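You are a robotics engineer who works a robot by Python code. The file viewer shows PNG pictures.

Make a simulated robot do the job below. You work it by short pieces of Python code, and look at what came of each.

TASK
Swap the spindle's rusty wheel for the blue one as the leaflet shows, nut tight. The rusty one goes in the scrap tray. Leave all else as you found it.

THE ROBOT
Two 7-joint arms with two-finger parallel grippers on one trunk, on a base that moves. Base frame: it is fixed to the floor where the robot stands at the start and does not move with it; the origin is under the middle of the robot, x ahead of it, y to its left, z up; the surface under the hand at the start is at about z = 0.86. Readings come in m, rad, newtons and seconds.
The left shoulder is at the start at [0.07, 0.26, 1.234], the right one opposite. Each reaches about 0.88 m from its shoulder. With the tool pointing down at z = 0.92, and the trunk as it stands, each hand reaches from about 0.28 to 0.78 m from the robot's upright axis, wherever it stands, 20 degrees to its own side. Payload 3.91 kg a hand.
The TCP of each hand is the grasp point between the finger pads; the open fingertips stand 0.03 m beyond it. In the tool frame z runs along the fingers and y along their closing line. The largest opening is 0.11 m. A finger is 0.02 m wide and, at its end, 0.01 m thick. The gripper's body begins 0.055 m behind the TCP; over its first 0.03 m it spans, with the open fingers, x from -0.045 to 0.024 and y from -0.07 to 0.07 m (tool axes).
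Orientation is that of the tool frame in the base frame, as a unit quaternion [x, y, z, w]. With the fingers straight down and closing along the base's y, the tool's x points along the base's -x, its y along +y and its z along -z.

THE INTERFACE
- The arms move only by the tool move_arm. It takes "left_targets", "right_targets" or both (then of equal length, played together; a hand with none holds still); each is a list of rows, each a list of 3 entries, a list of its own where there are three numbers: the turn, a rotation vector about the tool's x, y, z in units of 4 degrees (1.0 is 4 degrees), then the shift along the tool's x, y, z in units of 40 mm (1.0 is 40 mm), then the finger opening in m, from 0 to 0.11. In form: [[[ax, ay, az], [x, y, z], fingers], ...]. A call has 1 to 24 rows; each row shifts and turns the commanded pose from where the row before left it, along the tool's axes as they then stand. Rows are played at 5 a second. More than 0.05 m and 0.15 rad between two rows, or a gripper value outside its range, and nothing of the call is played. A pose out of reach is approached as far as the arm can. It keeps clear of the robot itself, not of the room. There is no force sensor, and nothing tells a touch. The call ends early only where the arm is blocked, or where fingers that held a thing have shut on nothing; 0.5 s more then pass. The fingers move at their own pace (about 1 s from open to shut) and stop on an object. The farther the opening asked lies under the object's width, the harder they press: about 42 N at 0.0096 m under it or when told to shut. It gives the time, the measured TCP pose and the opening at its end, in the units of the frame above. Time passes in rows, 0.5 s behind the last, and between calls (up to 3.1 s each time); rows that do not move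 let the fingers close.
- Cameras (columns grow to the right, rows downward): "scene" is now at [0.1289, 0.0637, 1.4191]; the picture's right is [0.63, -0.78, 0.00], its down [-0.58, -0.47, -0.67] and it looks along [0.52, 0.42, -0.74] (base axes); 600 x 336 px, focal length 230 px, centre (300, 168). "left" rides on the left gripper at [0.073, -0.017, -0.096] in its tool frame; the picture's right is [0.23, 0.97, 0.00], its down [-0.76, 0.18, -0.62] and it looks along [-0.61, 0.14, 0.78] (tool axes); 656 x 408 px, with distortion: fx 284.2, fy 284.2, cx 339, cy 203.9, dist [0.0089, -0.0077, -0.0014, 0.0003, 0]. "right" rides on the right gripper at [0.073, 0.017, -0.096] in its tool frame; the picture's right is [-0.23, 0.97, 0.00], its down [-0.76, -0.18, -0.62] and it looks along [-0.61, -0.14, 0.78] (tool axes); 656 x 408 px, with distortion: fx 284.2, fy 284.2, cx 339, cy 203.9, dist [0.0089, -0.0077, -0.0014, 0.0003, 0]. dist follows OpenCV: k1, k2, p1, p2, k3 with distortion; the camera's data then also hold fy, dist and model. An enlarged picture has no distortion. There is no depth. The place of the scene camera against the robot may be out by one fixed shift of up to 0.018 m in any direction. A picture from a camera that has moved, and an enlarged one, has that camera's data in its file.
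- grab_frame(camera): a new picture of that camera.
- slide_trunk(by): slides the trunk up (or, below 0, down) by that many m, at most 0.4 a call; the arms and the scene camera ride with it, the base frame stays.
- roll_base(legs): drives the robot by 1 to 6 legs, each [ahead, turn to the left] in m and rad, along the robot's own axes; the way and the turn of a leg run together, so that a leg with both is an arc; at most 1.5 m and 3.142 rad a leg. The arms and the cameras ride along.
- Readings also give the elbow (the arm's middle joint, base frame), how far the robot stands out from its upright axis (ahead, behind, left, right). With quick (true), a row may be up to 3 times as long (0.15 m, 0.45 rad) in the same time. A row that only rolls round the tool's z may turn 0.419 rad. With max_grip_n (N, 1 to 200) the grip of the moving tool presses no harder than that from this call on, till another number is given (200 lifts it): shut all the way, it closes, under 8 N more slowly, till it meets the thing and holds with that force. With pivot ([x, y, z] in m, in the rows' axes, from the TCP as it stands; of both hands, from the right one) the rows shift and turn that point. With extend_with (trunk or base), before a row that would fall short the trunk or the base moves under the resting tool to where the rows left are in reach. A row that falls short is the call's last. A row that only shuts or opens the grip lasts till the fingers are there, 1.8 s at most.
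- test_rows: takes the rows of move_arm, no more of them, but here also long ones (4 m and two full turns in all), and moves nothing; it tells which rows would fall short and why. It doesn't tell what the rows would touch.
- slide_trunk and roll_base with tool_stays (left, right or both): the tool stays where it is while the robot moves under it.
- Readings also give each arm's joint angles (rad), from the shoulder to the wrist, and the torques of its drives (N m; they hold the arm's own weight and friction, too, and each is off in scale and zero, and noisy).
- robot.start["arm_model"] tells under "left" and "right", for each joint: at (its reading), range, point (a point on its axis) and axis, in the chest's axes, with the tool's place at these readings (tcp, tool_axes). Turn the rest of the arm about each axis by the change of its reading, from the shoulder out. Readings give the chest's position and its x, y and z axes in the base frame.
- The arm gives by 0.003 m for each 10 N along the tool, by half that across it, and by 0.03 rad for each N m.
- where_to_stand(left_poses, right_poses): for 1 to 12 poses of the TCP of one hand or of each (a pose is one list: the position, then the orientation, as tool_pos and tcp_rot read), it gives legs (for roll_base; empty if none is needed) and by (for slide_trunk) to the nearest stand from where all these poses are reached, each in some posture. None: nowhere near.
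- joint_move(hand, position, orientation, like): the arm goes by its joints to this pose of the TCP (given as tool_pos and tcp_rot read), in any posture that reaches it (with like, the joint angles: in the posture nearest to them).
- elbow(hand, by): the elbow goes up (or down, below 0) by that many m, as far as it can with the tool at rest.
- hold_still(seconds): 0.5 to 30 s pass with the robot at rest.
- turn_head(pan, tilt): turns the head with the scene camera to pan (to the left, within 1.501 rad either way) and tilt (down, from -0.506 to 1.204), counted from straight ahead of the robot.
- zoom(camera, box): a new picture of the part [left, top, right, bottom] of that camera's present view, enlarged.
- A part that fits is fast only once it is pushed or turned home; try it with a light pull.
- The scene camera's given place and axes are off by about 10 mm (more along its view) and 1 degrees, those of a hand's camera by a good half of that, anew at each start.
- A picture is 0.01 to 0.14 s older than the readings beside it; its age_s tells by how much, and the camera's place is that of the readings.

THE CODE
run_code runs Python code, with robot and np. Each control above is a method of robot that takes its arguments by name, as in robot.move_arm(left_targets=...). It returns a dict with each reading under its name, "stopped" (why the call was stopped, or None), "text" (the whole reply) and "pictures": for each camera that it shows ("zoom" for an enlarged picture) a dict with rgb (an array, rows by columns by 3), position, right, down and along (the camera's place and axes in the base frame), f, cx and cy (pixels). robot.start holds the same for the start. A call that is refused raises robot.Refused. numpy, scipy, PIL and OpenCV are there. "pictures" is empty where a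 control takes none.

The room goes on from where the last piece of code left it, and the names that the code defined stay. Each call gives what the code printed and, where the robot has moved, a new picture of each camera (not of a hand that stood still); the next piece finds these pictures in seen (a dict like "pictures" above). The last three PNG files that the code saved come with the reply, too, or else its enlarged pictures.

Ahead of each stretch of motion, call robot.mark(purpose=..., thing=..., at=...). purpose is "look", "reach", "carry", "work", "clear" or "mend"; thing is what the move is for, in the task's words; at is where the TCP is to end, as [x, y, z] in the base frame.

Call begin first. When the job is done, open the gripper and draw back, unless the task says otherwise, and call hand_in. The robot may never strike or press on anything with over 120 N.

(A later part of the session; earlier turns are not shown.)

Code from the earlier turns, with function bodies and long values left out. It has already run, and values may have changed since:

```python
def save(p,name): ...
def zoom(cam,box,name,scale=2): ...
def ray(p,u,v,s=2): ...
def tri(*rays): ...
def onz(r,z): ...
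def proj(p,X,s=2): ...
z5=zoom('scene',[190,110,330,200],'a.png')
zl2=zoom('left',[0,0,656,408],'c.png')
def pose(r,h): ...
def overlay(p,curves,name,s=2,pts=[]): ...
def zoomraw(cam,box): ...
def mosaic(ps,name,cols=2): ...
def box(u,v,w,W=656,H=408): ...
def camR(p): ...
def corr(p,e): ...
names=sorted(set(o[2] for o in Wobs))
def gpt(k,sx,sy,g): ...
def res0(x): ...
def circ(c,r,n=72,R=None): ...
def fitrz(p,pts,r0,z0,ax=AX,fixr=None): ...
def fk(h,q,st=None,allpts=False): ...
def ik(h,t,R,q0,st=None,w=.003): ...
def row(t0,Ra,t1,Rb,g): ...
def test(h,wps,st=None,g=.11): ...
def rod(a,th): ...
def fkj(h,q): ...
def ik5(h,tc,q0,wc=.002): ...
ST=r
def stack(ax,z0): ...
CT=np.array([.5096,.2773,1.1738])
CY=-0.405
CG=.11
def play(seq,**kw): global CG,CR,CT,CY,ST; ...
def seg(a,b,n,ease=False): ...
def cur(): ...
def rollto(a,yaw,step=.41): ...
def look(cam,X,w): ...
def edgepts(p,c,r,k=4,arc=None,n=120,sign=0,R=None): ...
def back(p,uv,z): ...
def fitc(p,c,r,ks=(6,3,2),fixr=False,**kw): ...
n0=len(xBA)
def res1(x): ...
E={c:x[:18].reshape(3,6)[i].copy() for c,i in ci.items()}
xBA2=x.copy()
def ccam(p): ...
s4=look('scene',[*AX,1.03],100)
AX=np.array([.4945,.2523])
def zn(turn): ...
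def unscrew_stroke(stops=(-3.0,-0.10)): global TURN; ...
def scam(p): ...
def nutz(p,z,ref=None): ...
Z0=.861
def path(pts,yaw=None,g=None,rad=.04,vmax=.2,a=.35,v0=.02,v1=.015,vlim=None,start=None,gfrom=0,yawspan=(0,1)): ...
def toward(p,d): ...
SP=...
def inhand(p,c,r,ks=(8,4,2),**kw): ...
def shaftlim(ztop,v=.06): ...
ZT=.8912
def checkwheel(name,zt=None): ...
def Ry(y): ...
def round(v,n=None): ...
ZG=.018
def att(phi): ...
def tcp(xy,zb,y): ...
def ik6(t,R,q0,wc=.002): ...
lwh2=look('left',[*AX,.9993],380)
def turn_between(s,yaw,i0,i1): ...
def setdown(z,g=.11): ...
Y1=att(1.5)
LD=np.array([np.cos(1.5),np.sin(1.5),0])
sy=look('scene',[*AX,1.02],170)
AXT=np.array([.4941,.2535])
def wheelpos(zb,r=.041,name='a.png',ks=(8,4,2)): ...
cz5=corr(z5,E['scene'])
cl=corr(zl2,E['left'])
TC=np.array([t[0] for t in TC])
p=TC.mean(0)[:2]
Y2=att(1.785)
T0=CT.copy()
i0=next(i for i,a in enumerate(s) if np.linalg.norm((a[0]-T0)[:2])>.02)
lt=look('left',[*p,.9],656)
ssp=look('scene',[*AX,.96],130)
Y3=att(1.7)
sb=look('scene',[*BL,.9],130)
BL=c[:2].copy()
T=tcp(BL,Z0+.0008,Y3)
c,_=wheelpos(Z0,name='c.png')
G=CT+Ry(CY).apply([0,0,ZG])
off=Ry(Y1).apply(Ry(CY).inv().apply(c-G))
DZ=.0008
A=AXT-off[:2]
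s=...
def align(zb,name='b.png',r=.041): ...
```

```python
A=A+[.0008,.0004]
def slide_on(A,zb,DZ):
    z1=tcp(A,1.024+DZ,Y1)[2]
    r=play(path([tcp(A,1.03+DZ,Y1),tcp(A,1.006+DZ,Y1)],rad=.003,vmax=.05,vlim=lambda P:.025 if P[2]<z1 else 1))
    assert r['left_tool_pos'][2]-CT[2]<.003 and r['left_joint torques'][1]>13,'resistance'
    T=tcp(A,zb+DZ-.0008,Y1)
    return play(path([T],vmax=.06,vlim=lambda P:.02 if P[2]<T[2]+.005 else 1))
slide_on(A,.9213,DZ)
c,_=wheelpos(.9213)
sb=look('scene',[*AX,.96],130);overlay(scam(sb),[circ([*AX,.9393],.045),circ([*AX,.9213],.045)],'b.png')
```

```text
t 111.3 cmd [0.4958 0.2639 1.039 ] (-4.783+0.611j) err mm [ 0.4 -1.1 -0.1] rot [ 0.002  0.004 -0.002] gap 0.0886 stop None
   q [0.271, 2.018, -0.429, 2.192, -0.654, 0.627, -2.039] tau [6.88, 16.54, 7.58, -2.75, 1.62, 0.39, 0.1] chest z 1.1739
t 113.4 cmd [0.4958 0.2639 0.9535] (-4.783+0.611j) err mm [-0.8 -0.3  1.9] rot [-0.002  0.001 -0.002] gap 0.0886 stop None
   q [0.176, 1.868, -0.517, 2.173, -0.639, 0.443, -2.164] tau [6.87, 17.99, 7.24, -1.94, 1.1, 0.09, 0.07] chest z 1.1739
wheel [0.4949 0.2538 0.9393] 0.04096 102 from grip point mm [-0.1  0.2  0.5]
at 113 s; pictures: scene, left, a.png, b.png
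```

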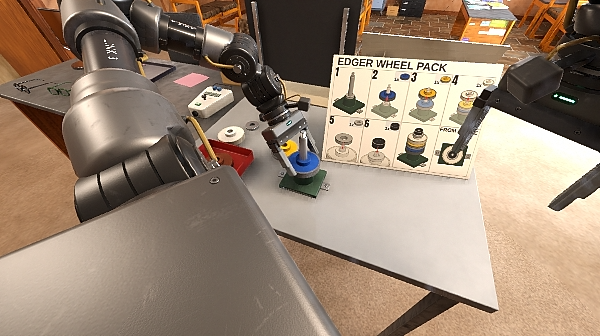

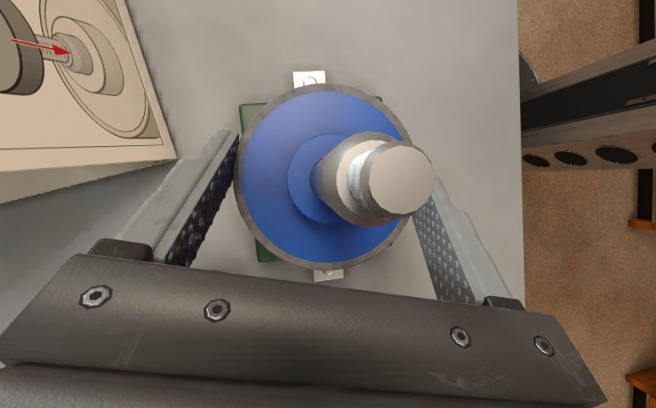

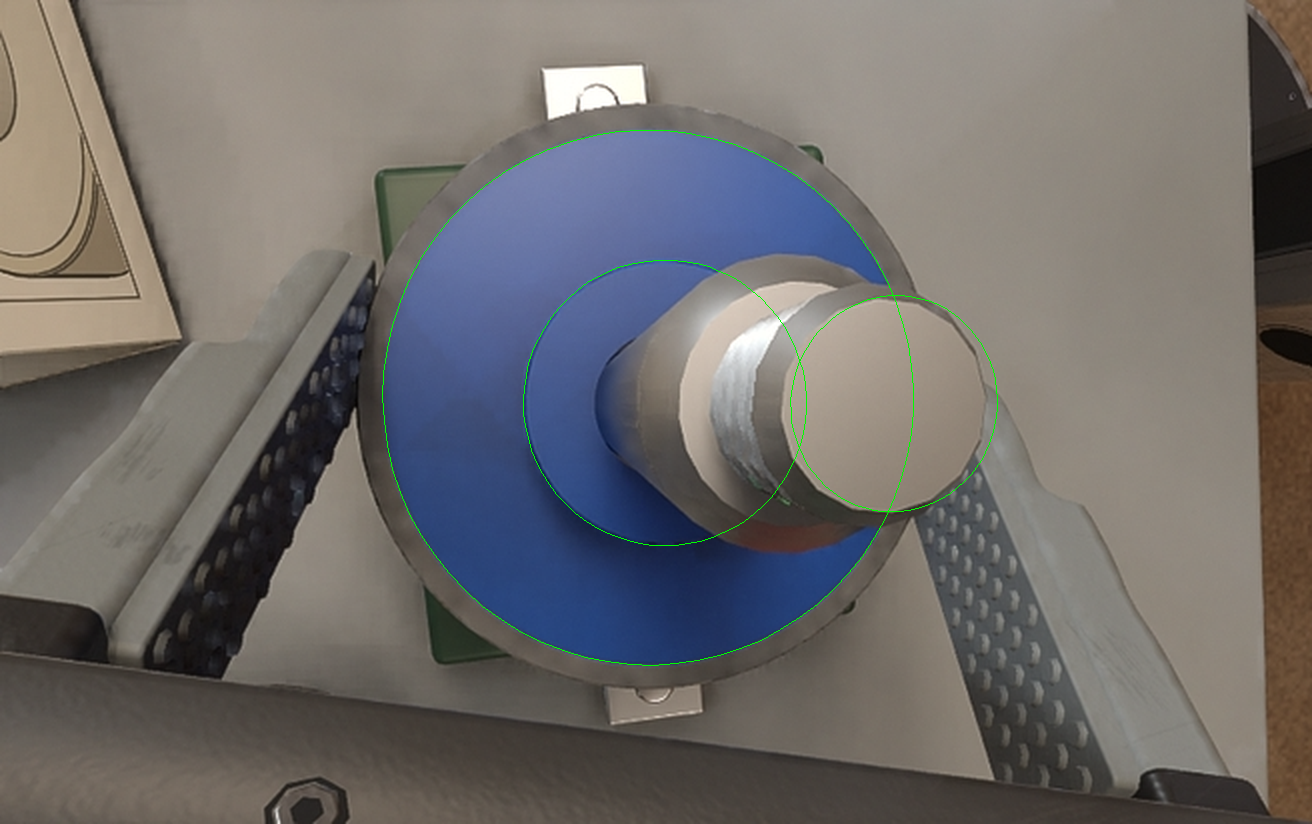

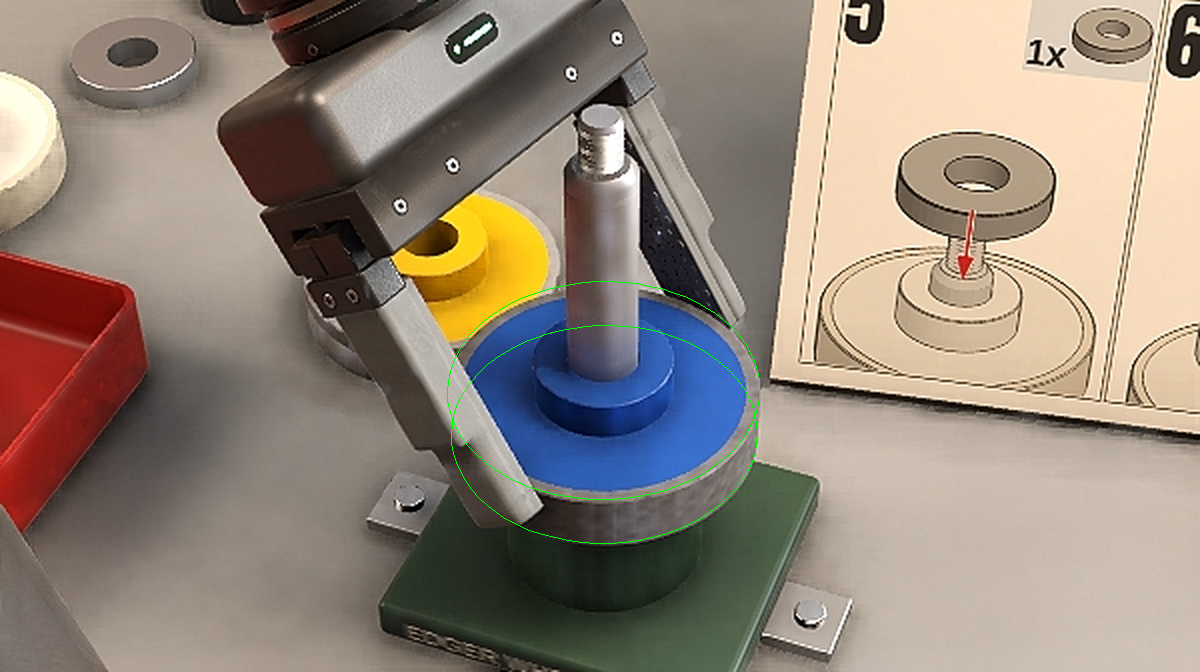

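```python
p=SP['yellow'];T0=CT.copy();T=tcp(p,Z0+DZ,Y1)
robot.mark(purpose='clear',thing='blue wheel',at=[*map(float,T0)])
play([(CT.copy(),CY,.11)])
c,_=wheelpos(.9213);print('scene',fitc(scam(look('scene',[*AX,.96],130)),[*AX,.9393],.041)[:2])
robot.mark(purpose='reach',thing='yellow wheel',at=[*map(float,T)])
play(path([T0+LD*.085+[0,0,.03],tcp(p,.94,Y1),T],rad=[.03,(.04,.04)]))
c,_=wheelpos(Z0,name='c.png');assert np.linalg.norm(c[:2]-p)<.0025
play([(T,CY,.076)])
c,_=wheelpos(Z0,name='c.png');off=c-(CT+Ry(CY).apply([0,0,ZG]))
AXT=np.array([.4947,.2537]);A=AXT-off[:2]
robot.mark(purpose='carry',thing='yellow wheel',at=[*map(float,tcp(A,.9513+DZ,Y1))])
s=path([tcp(p,1.064,Y1),tcp(A,1.068,Y1),tcp(A,1.042+DZ,Y1)],rad=[(.08,.06),(.035,.024)]);print(len(s));play(s)
d=align(1.042)
```

```text
t 114.2 cmd [0.4958 0.2639 0.9535] (-4.783+0.611j) err mm [-1.1 -0.8 -0.8] rot [-0.001  0.    -0.003] gap 0.1095 stop None
   q [0.175, 1.866, -0.518, 2.173, -0.639, 0.442, -2.168] tau [6.02, 17.32, 6.93, -0.91, 1.04, 0.38, 0.05] chest z 1.1739
wheel [0.4945 0.2537 0.9393] 0.04129 101 from grip point mm [-0.5  0.1  0.5]
scene (array([0.4932, 0.2518, 0.9393]), np.float64(0.0408863307667319))
t 116.6 cmd [0.5683 0.3823 0.894 ] (-4.783+0.611j) err mm [0.1 1.4 0.6] rot [-0.001  0.001 -0.001] gap 0.1095 stop None
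   q [-0.19, 1.813, -0.405, 1.641, -0.623, 0.737, -2.543] tau [8.17, 21.23, 6.32, -1.8, 0.79, 0.35, 0.1] chest z 1.1739
wheel [0.5678 0.3724 0.879 ] 0.04124 120 from grip point mm [ 0.3  0.4 -0.3]
t 117.5 cmd [0.5683 0.3823 0.894 ] (-4.783+0.611j) err mm [0.4 1.6 0.2] rot [-0.002  0.002  0.001] gap 0.0889 stop None
   q [-0.194, 1.812, -0.401, 1.639, -0.623, 0.737, -2.545] tau [8.71, 21.42, 6.28, -1.98, 0.76, 0.46, 0.09] chest z 1.1739
wheel [0.5673 0.3721 0.879 ] 0.04133 120 from grip point mm [-0.2  0.1 -0.3]
13
t 120.6 cmd [0.4956 0.2639 1.075 ] (-4.783+0.611j) err mm [-0.4 -0.8  0.3] rot [-0.002  0.002  0.001] gap 0.0886 stop None
   q [0.311, 2.065, -0.374, 2.176, -0.677, 0.716, -1.995] tau [5.7, 16.14, 7.84, -3.27, 1.58, 0.37, 0.1] chest z 1.1739
wheel [0.4947 0.2537 1.06  ] 0.04132 120 from grip point mm [-0.2  0.1 -0.3]
hole [0.4946 0.2536 1.072 ] 0.010361089828346963 tip [0.4943 0.2539 1.0362] 119 tip - wheel mm [-0.43  0.23]
at 121 s; pictures: scene, left, c.png, a.png, b.png
```

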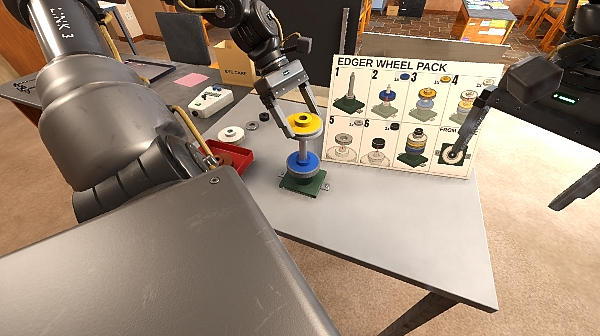

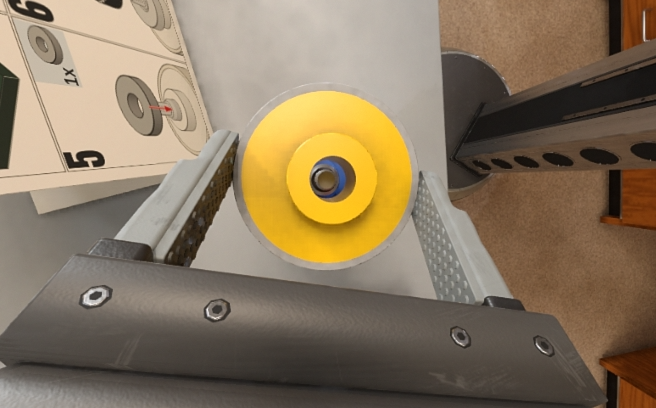

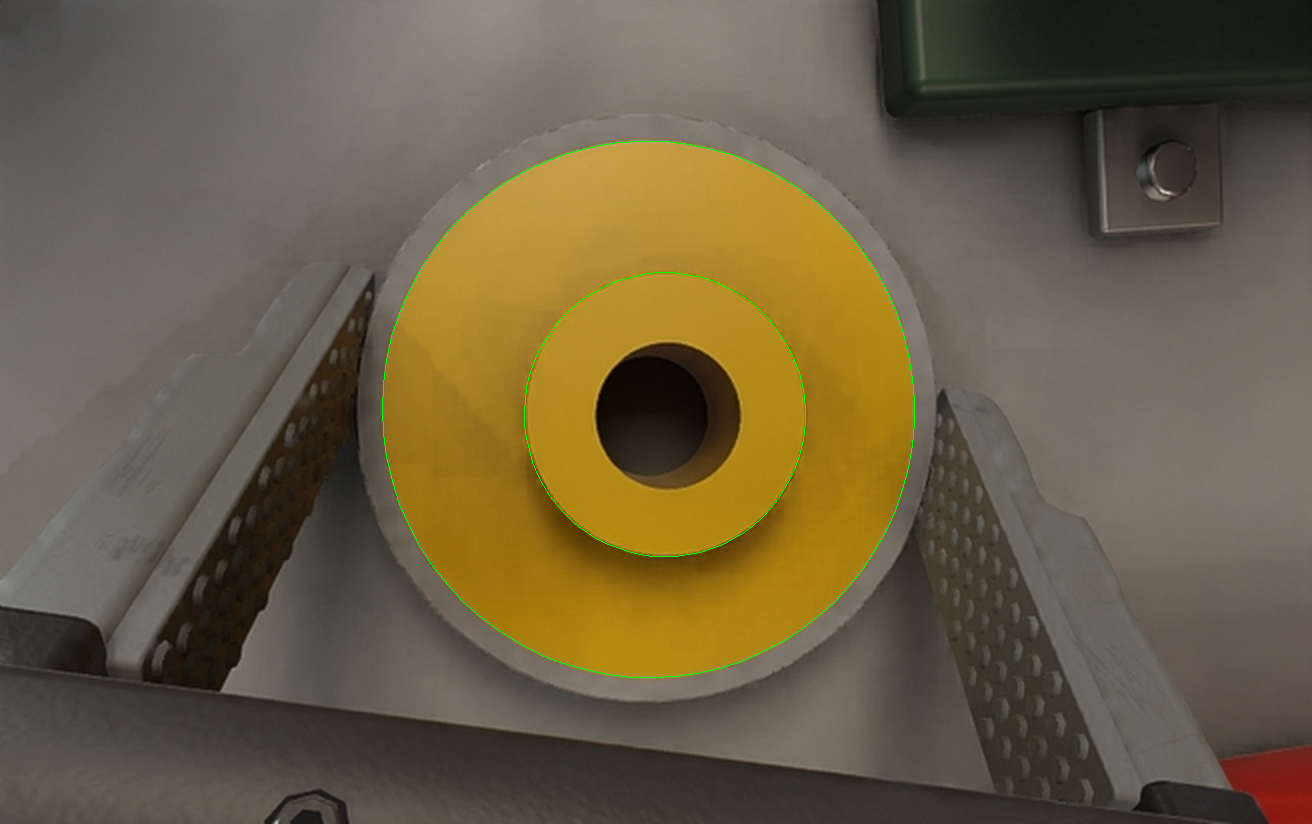

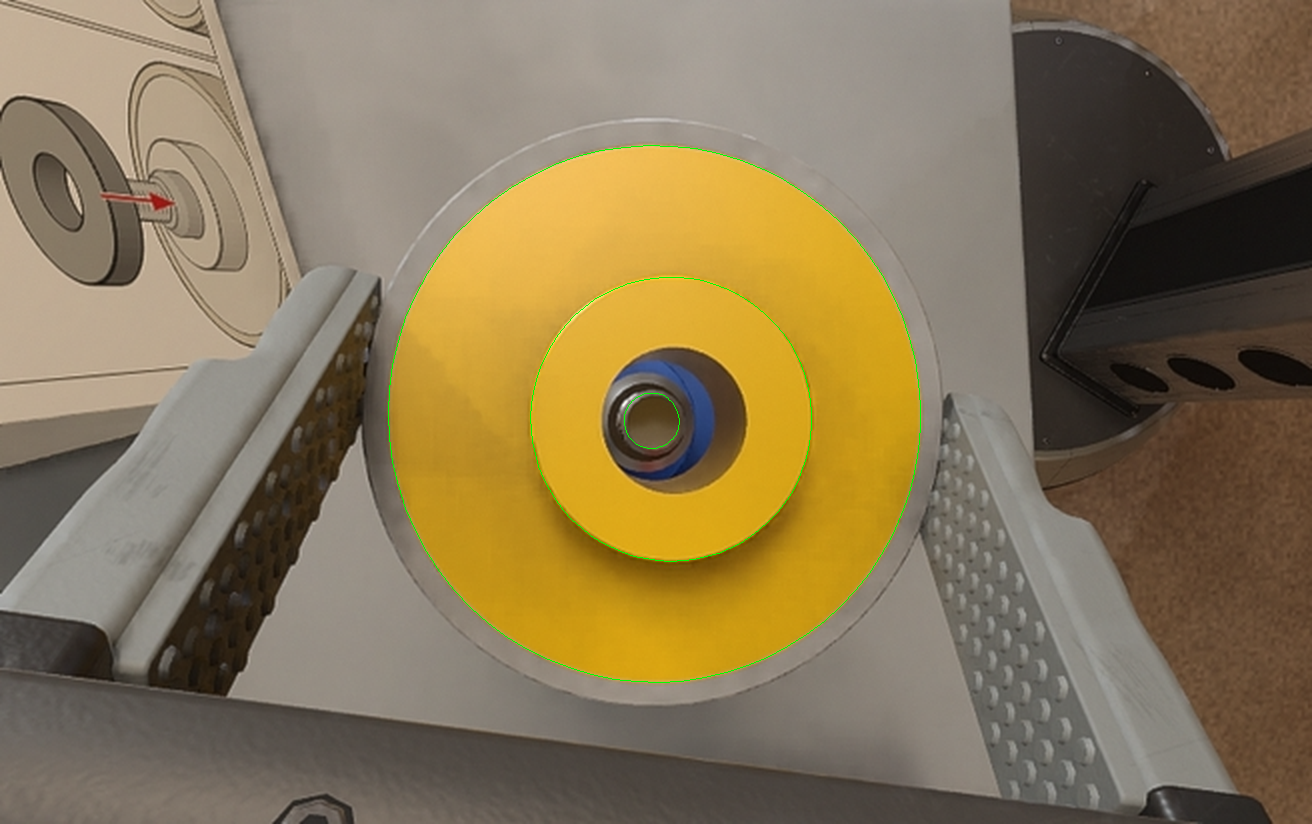

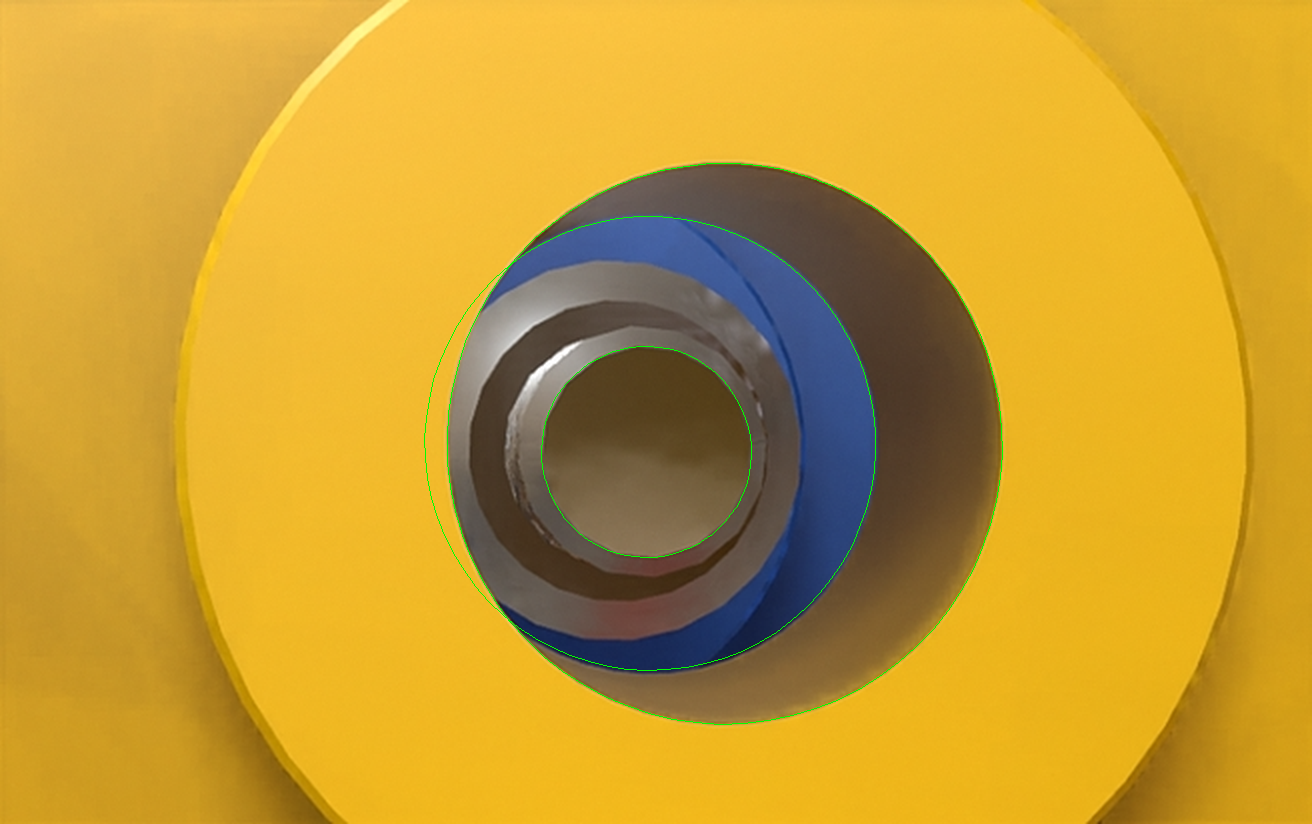

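```python
A=A+d*.7
slide_on(A,.9513,DZ)
robot.mark(purpose='clear',thing='yellow wheel',at=[*map(float,CT)])
play([(CT.copy(),CY,.11)])
c,_=wheelpos(.9513);sb=look('scene',[*AX,.98],130);print('scene',fitc(scam(sb),[*AX,.9693],.041)[:2],'before',fitc(scam(sy),[*AX,.9693],.041)[:2]);overlay(scam(sb),[circ([*AX,.9693],.045)],'a.png')
p=SP['white'];T0=CT.copy();ZTW=ZT+.0008
robot.mark(purpose='reach',thing='white wheel',at=[*map(float,p),ZTW])
s=path([T0+LD*.09+[0,0,.04],[*p,1.01],[*p,ZTW]],rad=[.04,(.06,.06)],vmax=.125)
i0=next(i for i,a in enumerate(s) if np.linalg.norm((a[0]-T0)[:2])>.05);i1=next(i for i,a in enumerate(s) if a[0][2]<.925);print(len(s),i0,i1)
s=turn_between(s,complex(-3.3,0),i0,i1);play(s);CY=CY.real
lwh4,swh4=checkwheel('white',.879)
```

```text
t 122.2 cmd [0.4953 0.264  1.039 ] (-4.783+0.611j) err mm [ 1.6 -0.2  0.3] rot [-0.001  0.001 -0.001] gap 0.0886 stop None
   q [0.291, 2.009, -0.438, 2.19, -0.668, 0.628, -2.046] tau [6.06, 17.88, 7.53, -2.81, 1.12, 0.3, 0.06] chest z 1.1739
t 123.8 cmd [0.4953 0.264  0.9835] (-4.783+0.611j) err mm [-0.4 -0.2 -0.4] rot [-0.002  0.002  0.001] gap 0.0886 stop None
   q [0.236, 1.918, -0.506, 2.19, -0.654, 0.503, -2.119] tau [6.23, 18.1, 6.61, -1.31, 0.95, 0.79, -0.02] chest z 1.1739
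t 124.3 cmd [0.4953 0.264  0.9835] (-4.783+0.611j) err mm [-0.4 -1.2 -0. ] rot [-0.002  0.002  0.001] gap 0.1097 stop None
   q [0.236, 1.916, -0.504, 2.192, -0.654, 0.501, -2.119] tau [6.3, 16.8, 6.84, -1.28, 1.18, 0.27, 0.04] chest z 1.1739
wheel [0.4954 0.2541 0.9693] 0.04113 120 from grip point mm [0.8 0.3 0.5]
scene (array([0.4932, 0.2518, 0.9693]), np.float64(0.040807887870587534)) before (array([0.4943, 0.2523, 0.9693]), np.float64(0.04084712589422545))
19 2 16
t 128.5 cmd [0.5257 0.5707 0.892 ] (-3.3+0j) err mm [-0.6 -1.7 -0.7] rot [-0.002  0.002  0.002] gap 0.1097 stop None
   q [0.094, 1.92, -0.792, 1.588, -0.876, 0.339, -1.34] tau [5.55, 23.33, 5.43, -2.73, 0.19, -0.04, 0.07] chest z 1.1746
white ('at given z (mm, base axes)', array([ -0.6,   1.9, -13. ]), 'r', np.float64(0.04206), 'by size', array([  1.4,   1.9, -10.3]), 120)
at 128 s; pictures: scene, left, a.png, b.png, c.png
```

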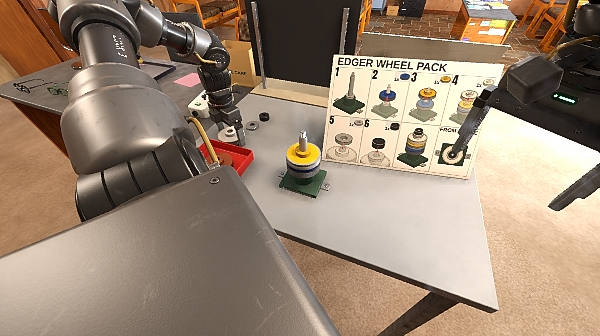

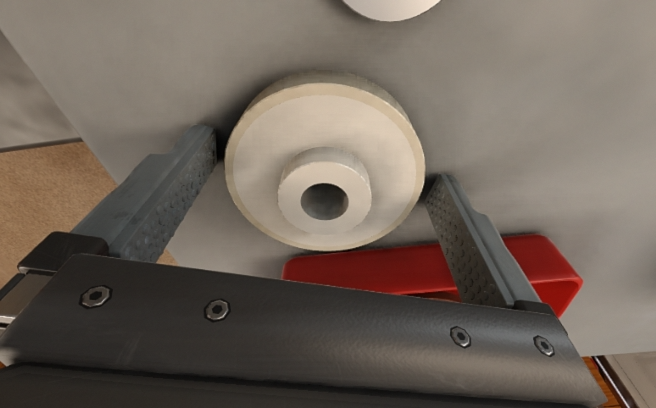

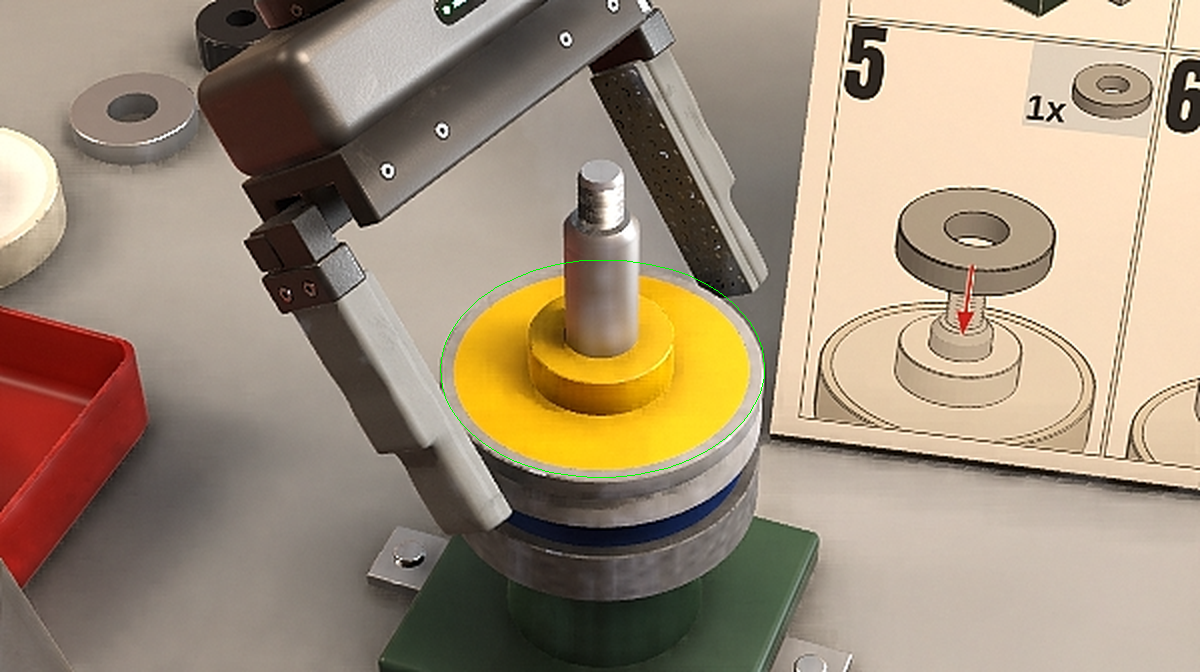

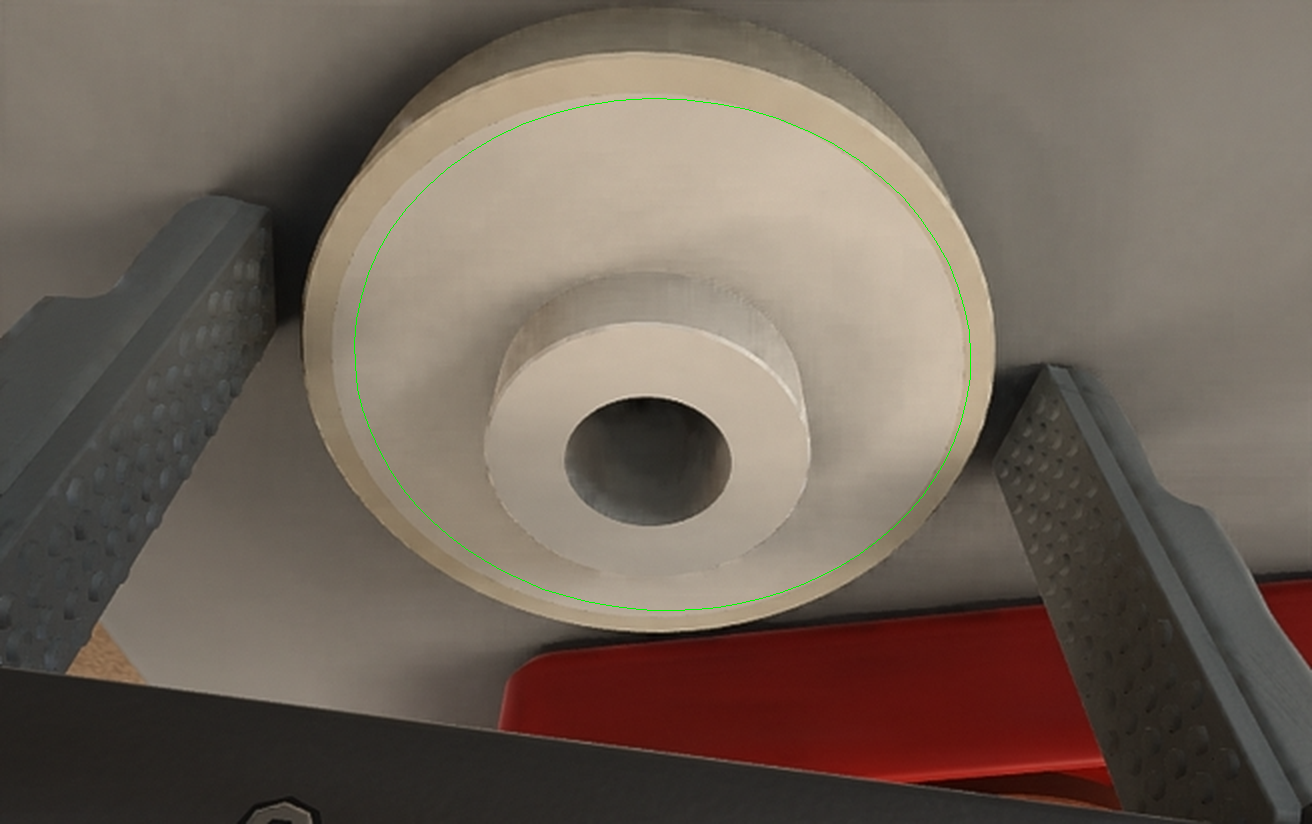

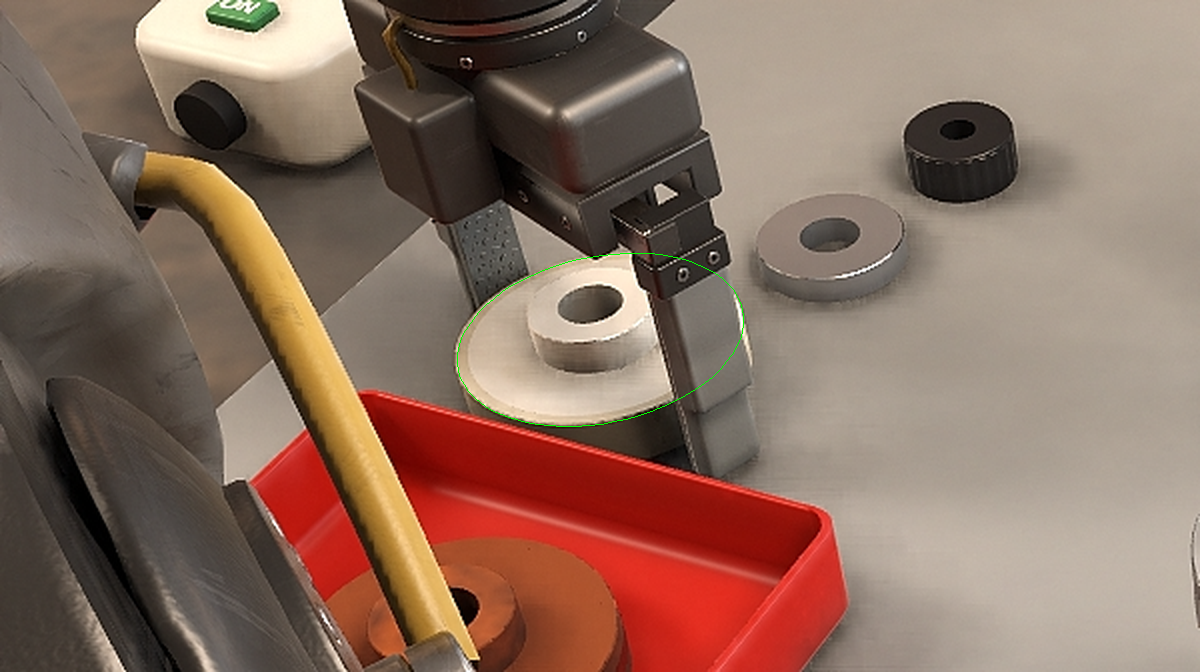

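```python
play([(CT.copy(),CY,.076)])
lq=look('left',[*p,.879],380);c,r_,_=fitc(ccam(lq),[*p,CT[2]-.0122],.0414,ks=(8,4,2));print(c-CT,r_)
Y4=-2.63
# reference: the same wheel, gripped on the spindle at the start
cr,rr,_=fitc(ccam(lwh2),[*AX,.9993],.0414,ks=(8,4,2));offr=Ry(-.35).inv().apply(cr-lwh2['cmd'][0]);offn=Ry(CY).inv().apply(c-CT);print('tool frame offsets',offr,offn,rr)
A=np.array([.4948,.2525])-Ry(Y4).apply(offn-offr)[:2]
robot.mark(purpose='carry',thing='white wheel',at=[*map(float,A),1.0115])
s=path([[*p,.99],[*toward(p,.12),1.098],[*A,1.102],[*A,1.073]],rad=[.05,.05,(.04,.026)],yaw=Y4,yawspan=(.2,.8));print(len(s));play(s)
lq,sq=checkwheel('white');overlay(ccam(lq),[circ([*AX,z],.045) for z in(.9693,.9213)]+[xBA2[25:n0].reshape(-1,3)[[names.index(k) for k in('cFR','cNR','cNL')]]],'b.png')
sq=look('scene',[*AX,1.02],130);overlay(scam(sq),[circ([*AX,CT[2]-.0122],.041),circ([*AX,.9693],.041)],'c.png');print(fitc(scam(sq),[*AX,CT[2]-.0002],.0103)[:2],fitc(scam(sq),[*AX,.9693],.041)[:2])
```

```text
t 129.2 cmd [0.5257 0.5707 0.892 ] -3.3 err mm [-0.4 -1.4 -0.8] rot [-0.002  0.002  0.002] gap 0.0885 stop None
   q [0.093, 1.918, -0.791, 1.585, -0.876, 0.339, -1.342] tau [4.81, 22.67, 5.89, -2.86, 0.01, 0.18, 0.0] chest z 1.1746
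[-0.0006 -0.0003 -0.0122] 0.04178408326543479
tool frame offsets [-0.0006  0.0002  0.0122] [-0.0005  0.0004  0.0122] 0.04140093640508365
15
t 132.7 cmd [0.4947 0.2526 1.073 ] -2.63 err mm [-0.2 -1.8 -1.1] rot [ 0.001 -0.004  0.   ] gap 0.0885 stop None
   q [-0.194, 2.306, 0.229, 2.311, -1.023, 0.489, 0.391] tau [10.08, 12.17, 5.52, -4.45, 0.1, -0.08, 0.05] chest z 1.1751
white ('at given z (mm, base axes)', array([ -0.2,  -0.6, -12.2]), 'r', np.float64(0.0418), 'by size', array([  1. ,   0.4, -10.1]), 120)
(array([0.4952, 0.2524, 1.0728]), np.float64(0.010148185466364076)) (array([0.4925, 0.2518, 0.9693]), np.float64(0.040758270168789607))
at 133 s; pictures: scene, left, b.png, c.png
```

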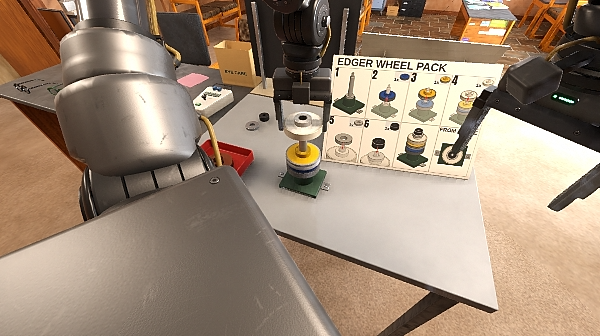

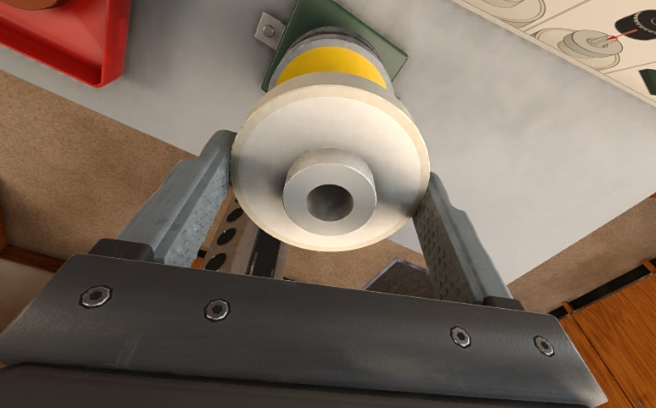

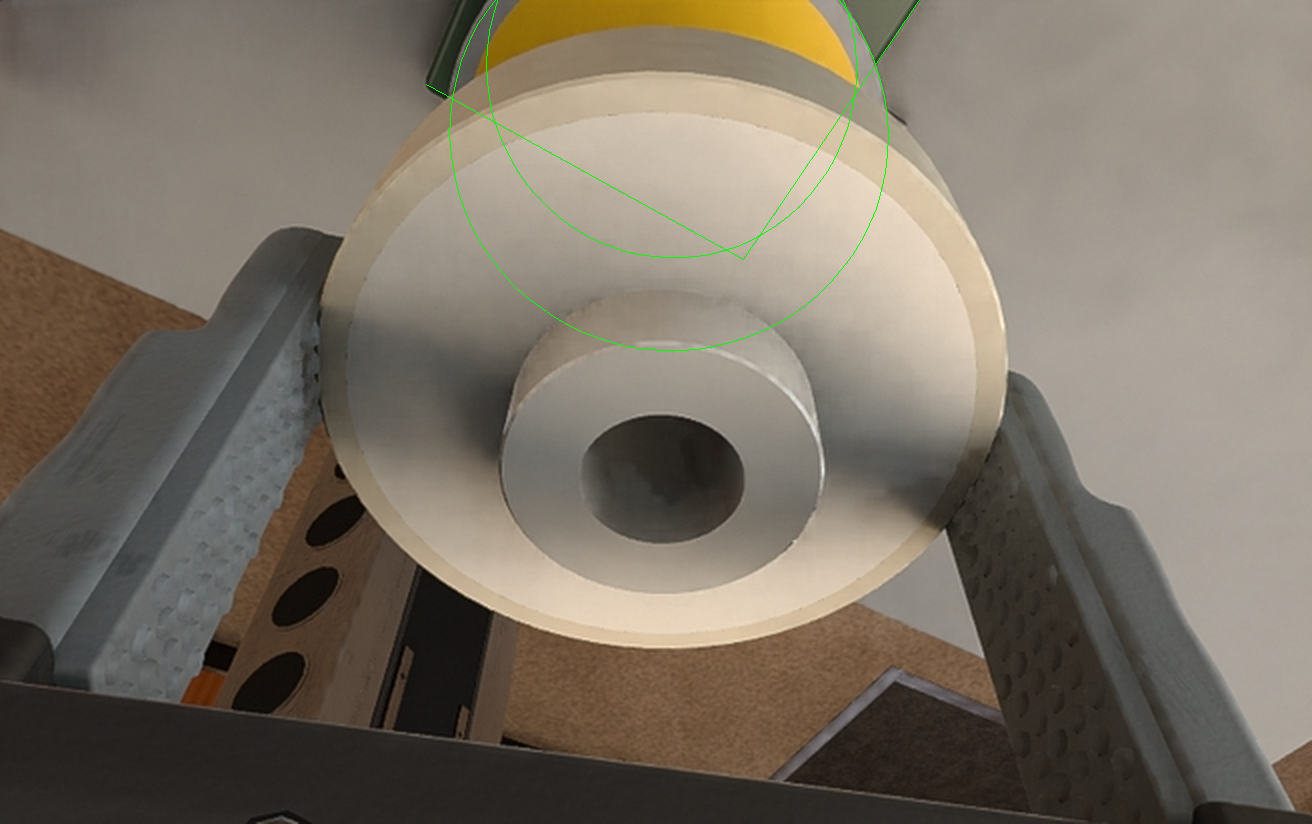

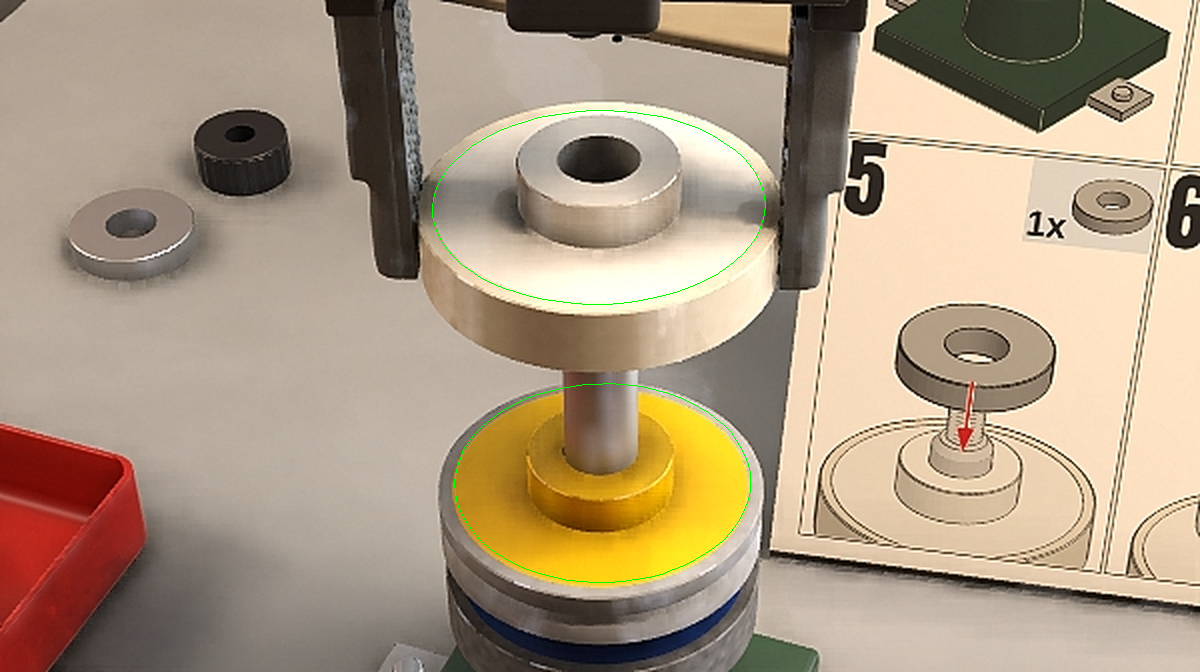

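```python
A=A+[-.0008,-.0003]
r=play(path([[*A,1.06],[*A,1.035]],rad=.003,vmax=.05,vlim=lambda P:.025 if P[2]<1.054 else 1))
assert r['left_tool_pos'][2]-CT[2]<.003 and r['left_joint torques'][1]>9,'resistance'
r=play(path([[*A,1.010]],vmax=.05,vlim=lambda P:.02 if P[2]<1.015 else 1))
assert r['left_tool_pos'][2]-CT[2]<.004
robot.mark(purpose='clear',thing='white wheel',at=[*map(float,CT)])
play([(CT.copy(),CY,.108)])
sq=look('scene',[*AX,1.0],110);print('scene',fitc(corr(sq,E['scene']),[*AX,.9993],.041,sign=-1)[:2],'before',fitc(corr(s4,E['scene']),[*AX,.9993],.041,sign=-1)[:2]);overlay(corr(sq,E['scene']),[circ([*AX,.9993],.045)],'a.png')
p=SP['washer']+[.0003,0];ZWT=.8917
robot.mark(purpose='reach',thing='washer',at=[*map(float,p),ZWT])
s=path([[*A,1.092],[*toward(p,.13),1.085],[*p,.98],[*p,ZWT]],rad=[(.03,.04),.05,.05],yaw=-2.2,yawspan=(.35,.75),g=.068,gfrom=.13);print(len(s))
for nm,q,rr_ in (('nut',SP['nut'],.0195),):
    print(nm,min(np.linalg.norm((np.r_[p,0]+Ry(-2.2).apply([a,b,0]))[:2]-q)-rr_ for a in(-.011,0,.011) for b in(-.05,-.034,.034,.05)))
play(s)
lq=look('left',[*p,.871],300);print(inhand(lq,[*p,.871],.0248));overlay(ccam(lq),[circ([*p,.871],.0248)],'b.png')
```

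```text
t 134.5 cmd [0.4939 0.2523 1.035 ] -2.63 err mm [-0.2 -1.1  0.1] rot [-0.001 -0.002  0.   ] gap 0.0885 stop None
   q [-0.284, 2.269, 0.218, 2.342, -0.986, 0.37, 0.414] tau [11.29, 12.43, 5.78, -4.07, -0.28, -0.16, 0.05] chest z 1.1751
t 135.5 cmd [0.4939 0.2523 1.01  ] -2.63 err mm [-0.6 -0.9  1. ] rot [-0.001 -0.002  0.   ] gap 0.0885 stop None
   q [-0.354, 2.25, 0.215, 2.351, -0.963, 0.293, 0.421] tau [10.04, 12.28, 4.99, -3.35, 0.05, -0.25, 0.0] chest z 1.1757
t 136.3 cmd [0.4939 0.2523 1.01  ] -2.63 err mm [-0.4 -0.6  0.1] rot [-0.001 -0.002  0.   ] gap 0.1084 stop None
   q [-0.358, 2.25, 0.213, 2.351, -0.962, 0.29, 0.419] tau [10.86, 11.82, 5.16, -2.44, 0.0, -0.04, 0.1] chest z 1.1756
scene (array([0.494 , 0.2523, 0.9993]), np.float64(0.040929157669202396)) before (array([0.494 , 0.2521, 0.9993]), np.float64(0.040983759621037306))
17
nut 0.003788502101820388
t 140.2 cmd [0.6163 0.5545 0.8917] -2.2 err mm [-1.3 -0.7  0. ] rot [ 0.001 -0.002 -0.002] gap 0.0687 stop None
   q [-0.59, 1.918, -0.122, 1.283, -0.916, 0.471, -0.262] tau [10.42, 19.04, 4.61, -3.56, 0.13, -0.09, 0.06] chest z 1.1756
('at given z (mm, base axes)', array([  0.6,  -0.6, -20.7]), 'r', np.float64(0.02504), 'by size', array([  0.9,   0.1, -19.6]), 91)
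at 140 s; pictures: scene, left, a.png, b.png
```

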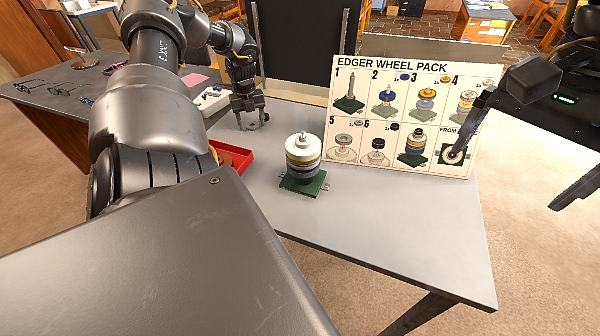

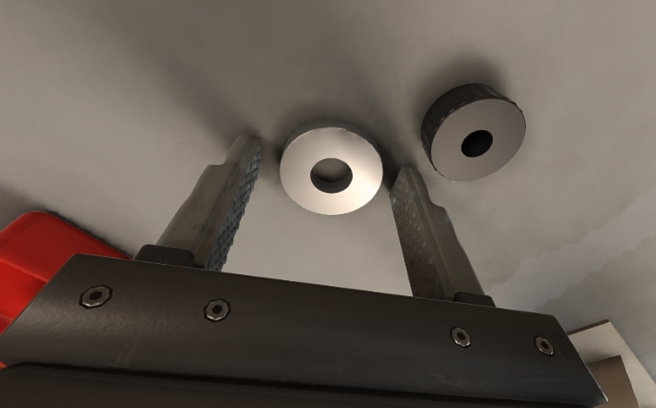

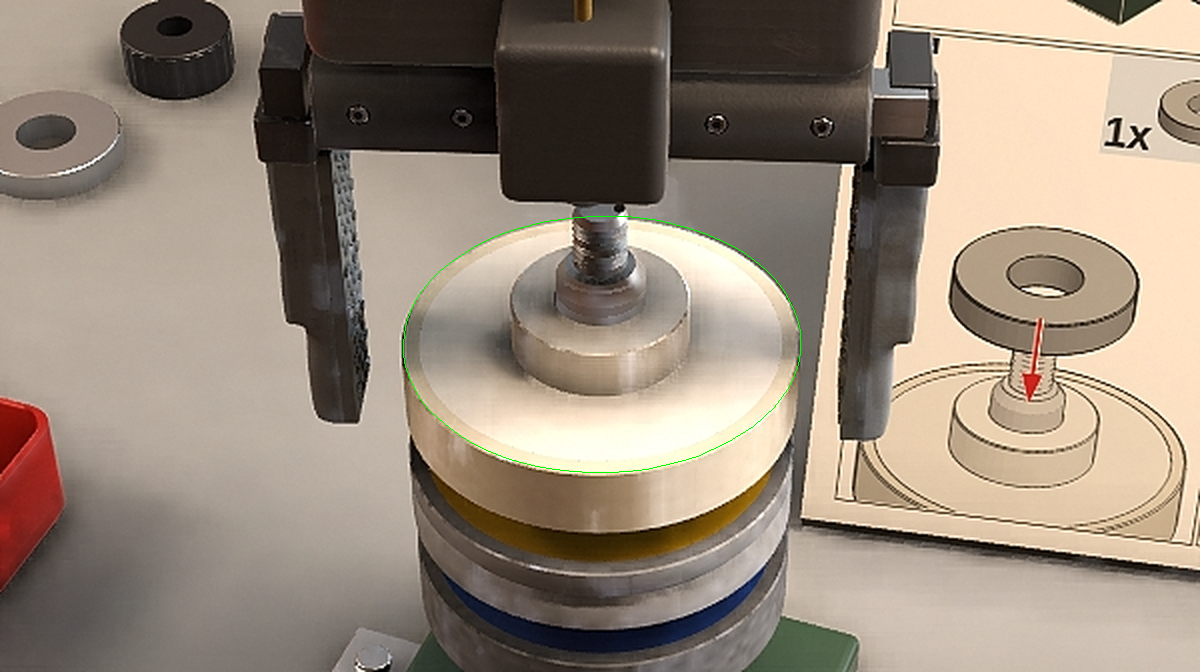

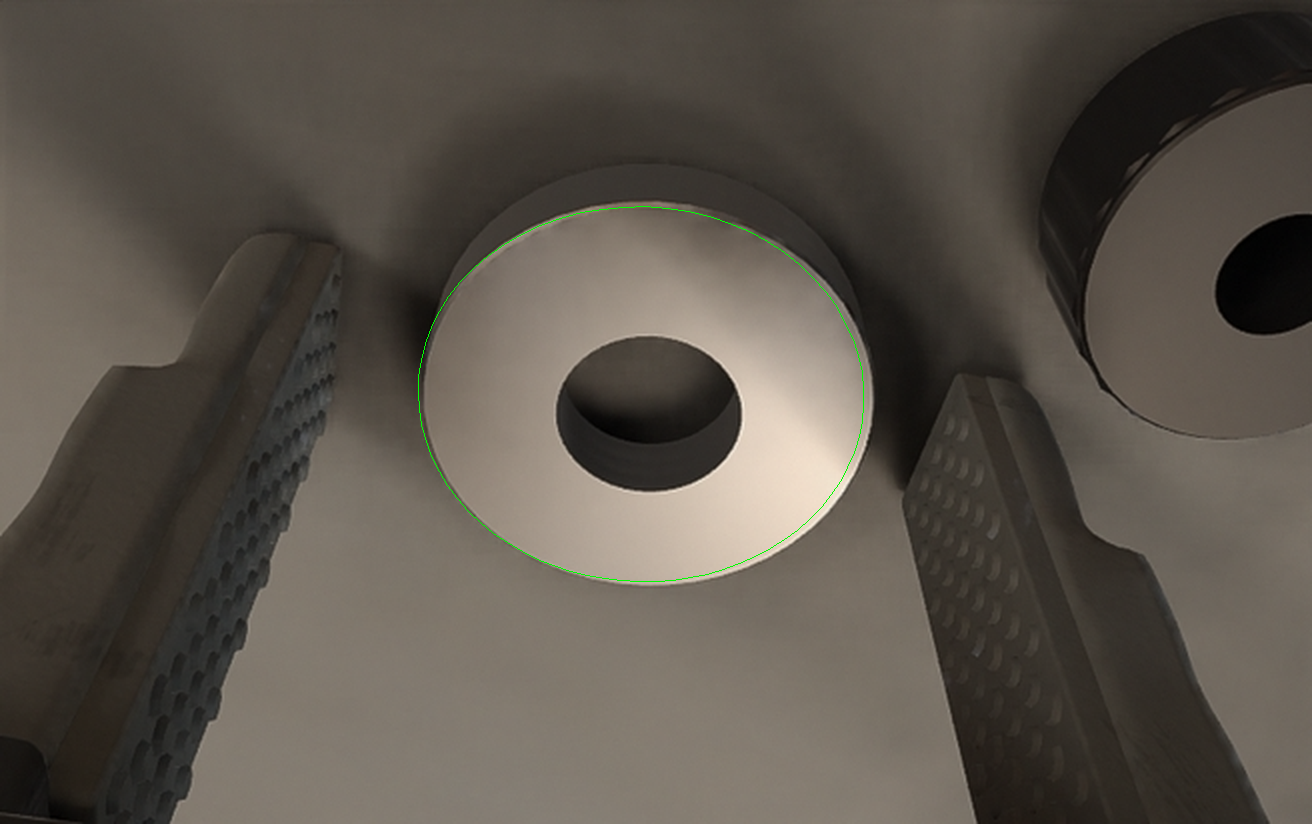

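```python
play([(CT.copy(),CY,.036)])
lq=look('left',[*p,.871],300);print(inhand(lq,[*p,.871],.0248))
A=np.array([.4946,.2525])
robot.mark(purpose='carry',thing='washer',at=[*map(float,A),1.0415])
s=path([[*p,.99],[*toward(p,.12),1.092],[*A,1.10],[*A,1.056]],rad=[.05,.05,(.04,.024)],yaw=-1.5,yawspan=(.2,.7),vlim=shaftlim(1.072,.04));print(len(s));play(s)
lq=look('left',[*A,1.036],260);cp=ccam(lq);h,rh,_=fitc(cp,[*A,CT[2]-.0202],.0103,ks=(8,4,2));t,rt,uv=fitc(cp,[*A,1.0362],.005,ks=(8,4,2),fixr=True)
print(h,rh,t,len(uv),(t-h)*1e3);overlay(cp,[circ(h,rh),circ(t,rt)],'a.png')
```

```text
t 141.0 cmd [0.6163 0.5545 0.8917] -2.2 err mm [-1.  -0.5 -0.4] rot [ 0.001 -0.002 -0.002] gap 0.0481 stop None
   q [-0.592, 1.918, -0.122, 1.283, -0.916, 0.471, -0.262] tau [9.59, 19.81, 4.88, -3.94, 0.08, -0.03, 0.05] chest z 1.1756
('at given z (mm, base axes)', array([  0.1,  -0.5, -20.7]), 'r', np.float64(0.02541), 'by size', array([  0.9,   1.2, -17.9]), 99)
17
t 144.9 cmd [0.4946 0.2525 1.056 ] -1.5 err mm [-0.4 -0.5 -0.5] rot [-0.004  0.001 -0.001] gap 0.0481 stop None
   q [-0.243, 2.253, 0.269, 2.323, -1.059, 0.442, 1.527] tau [9.67, 12.36, 5.49, -3.77, 0.16, -0.04, 0.02] chest z 1.1753
[0.495  0.2521 1.0358] 0.010400794044807178 [0.4953 0.2511 1.0362] 120 [ 0.3293 -1.0192  0.4   ]
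at 145 s; pictures: scene, left, a.png
```

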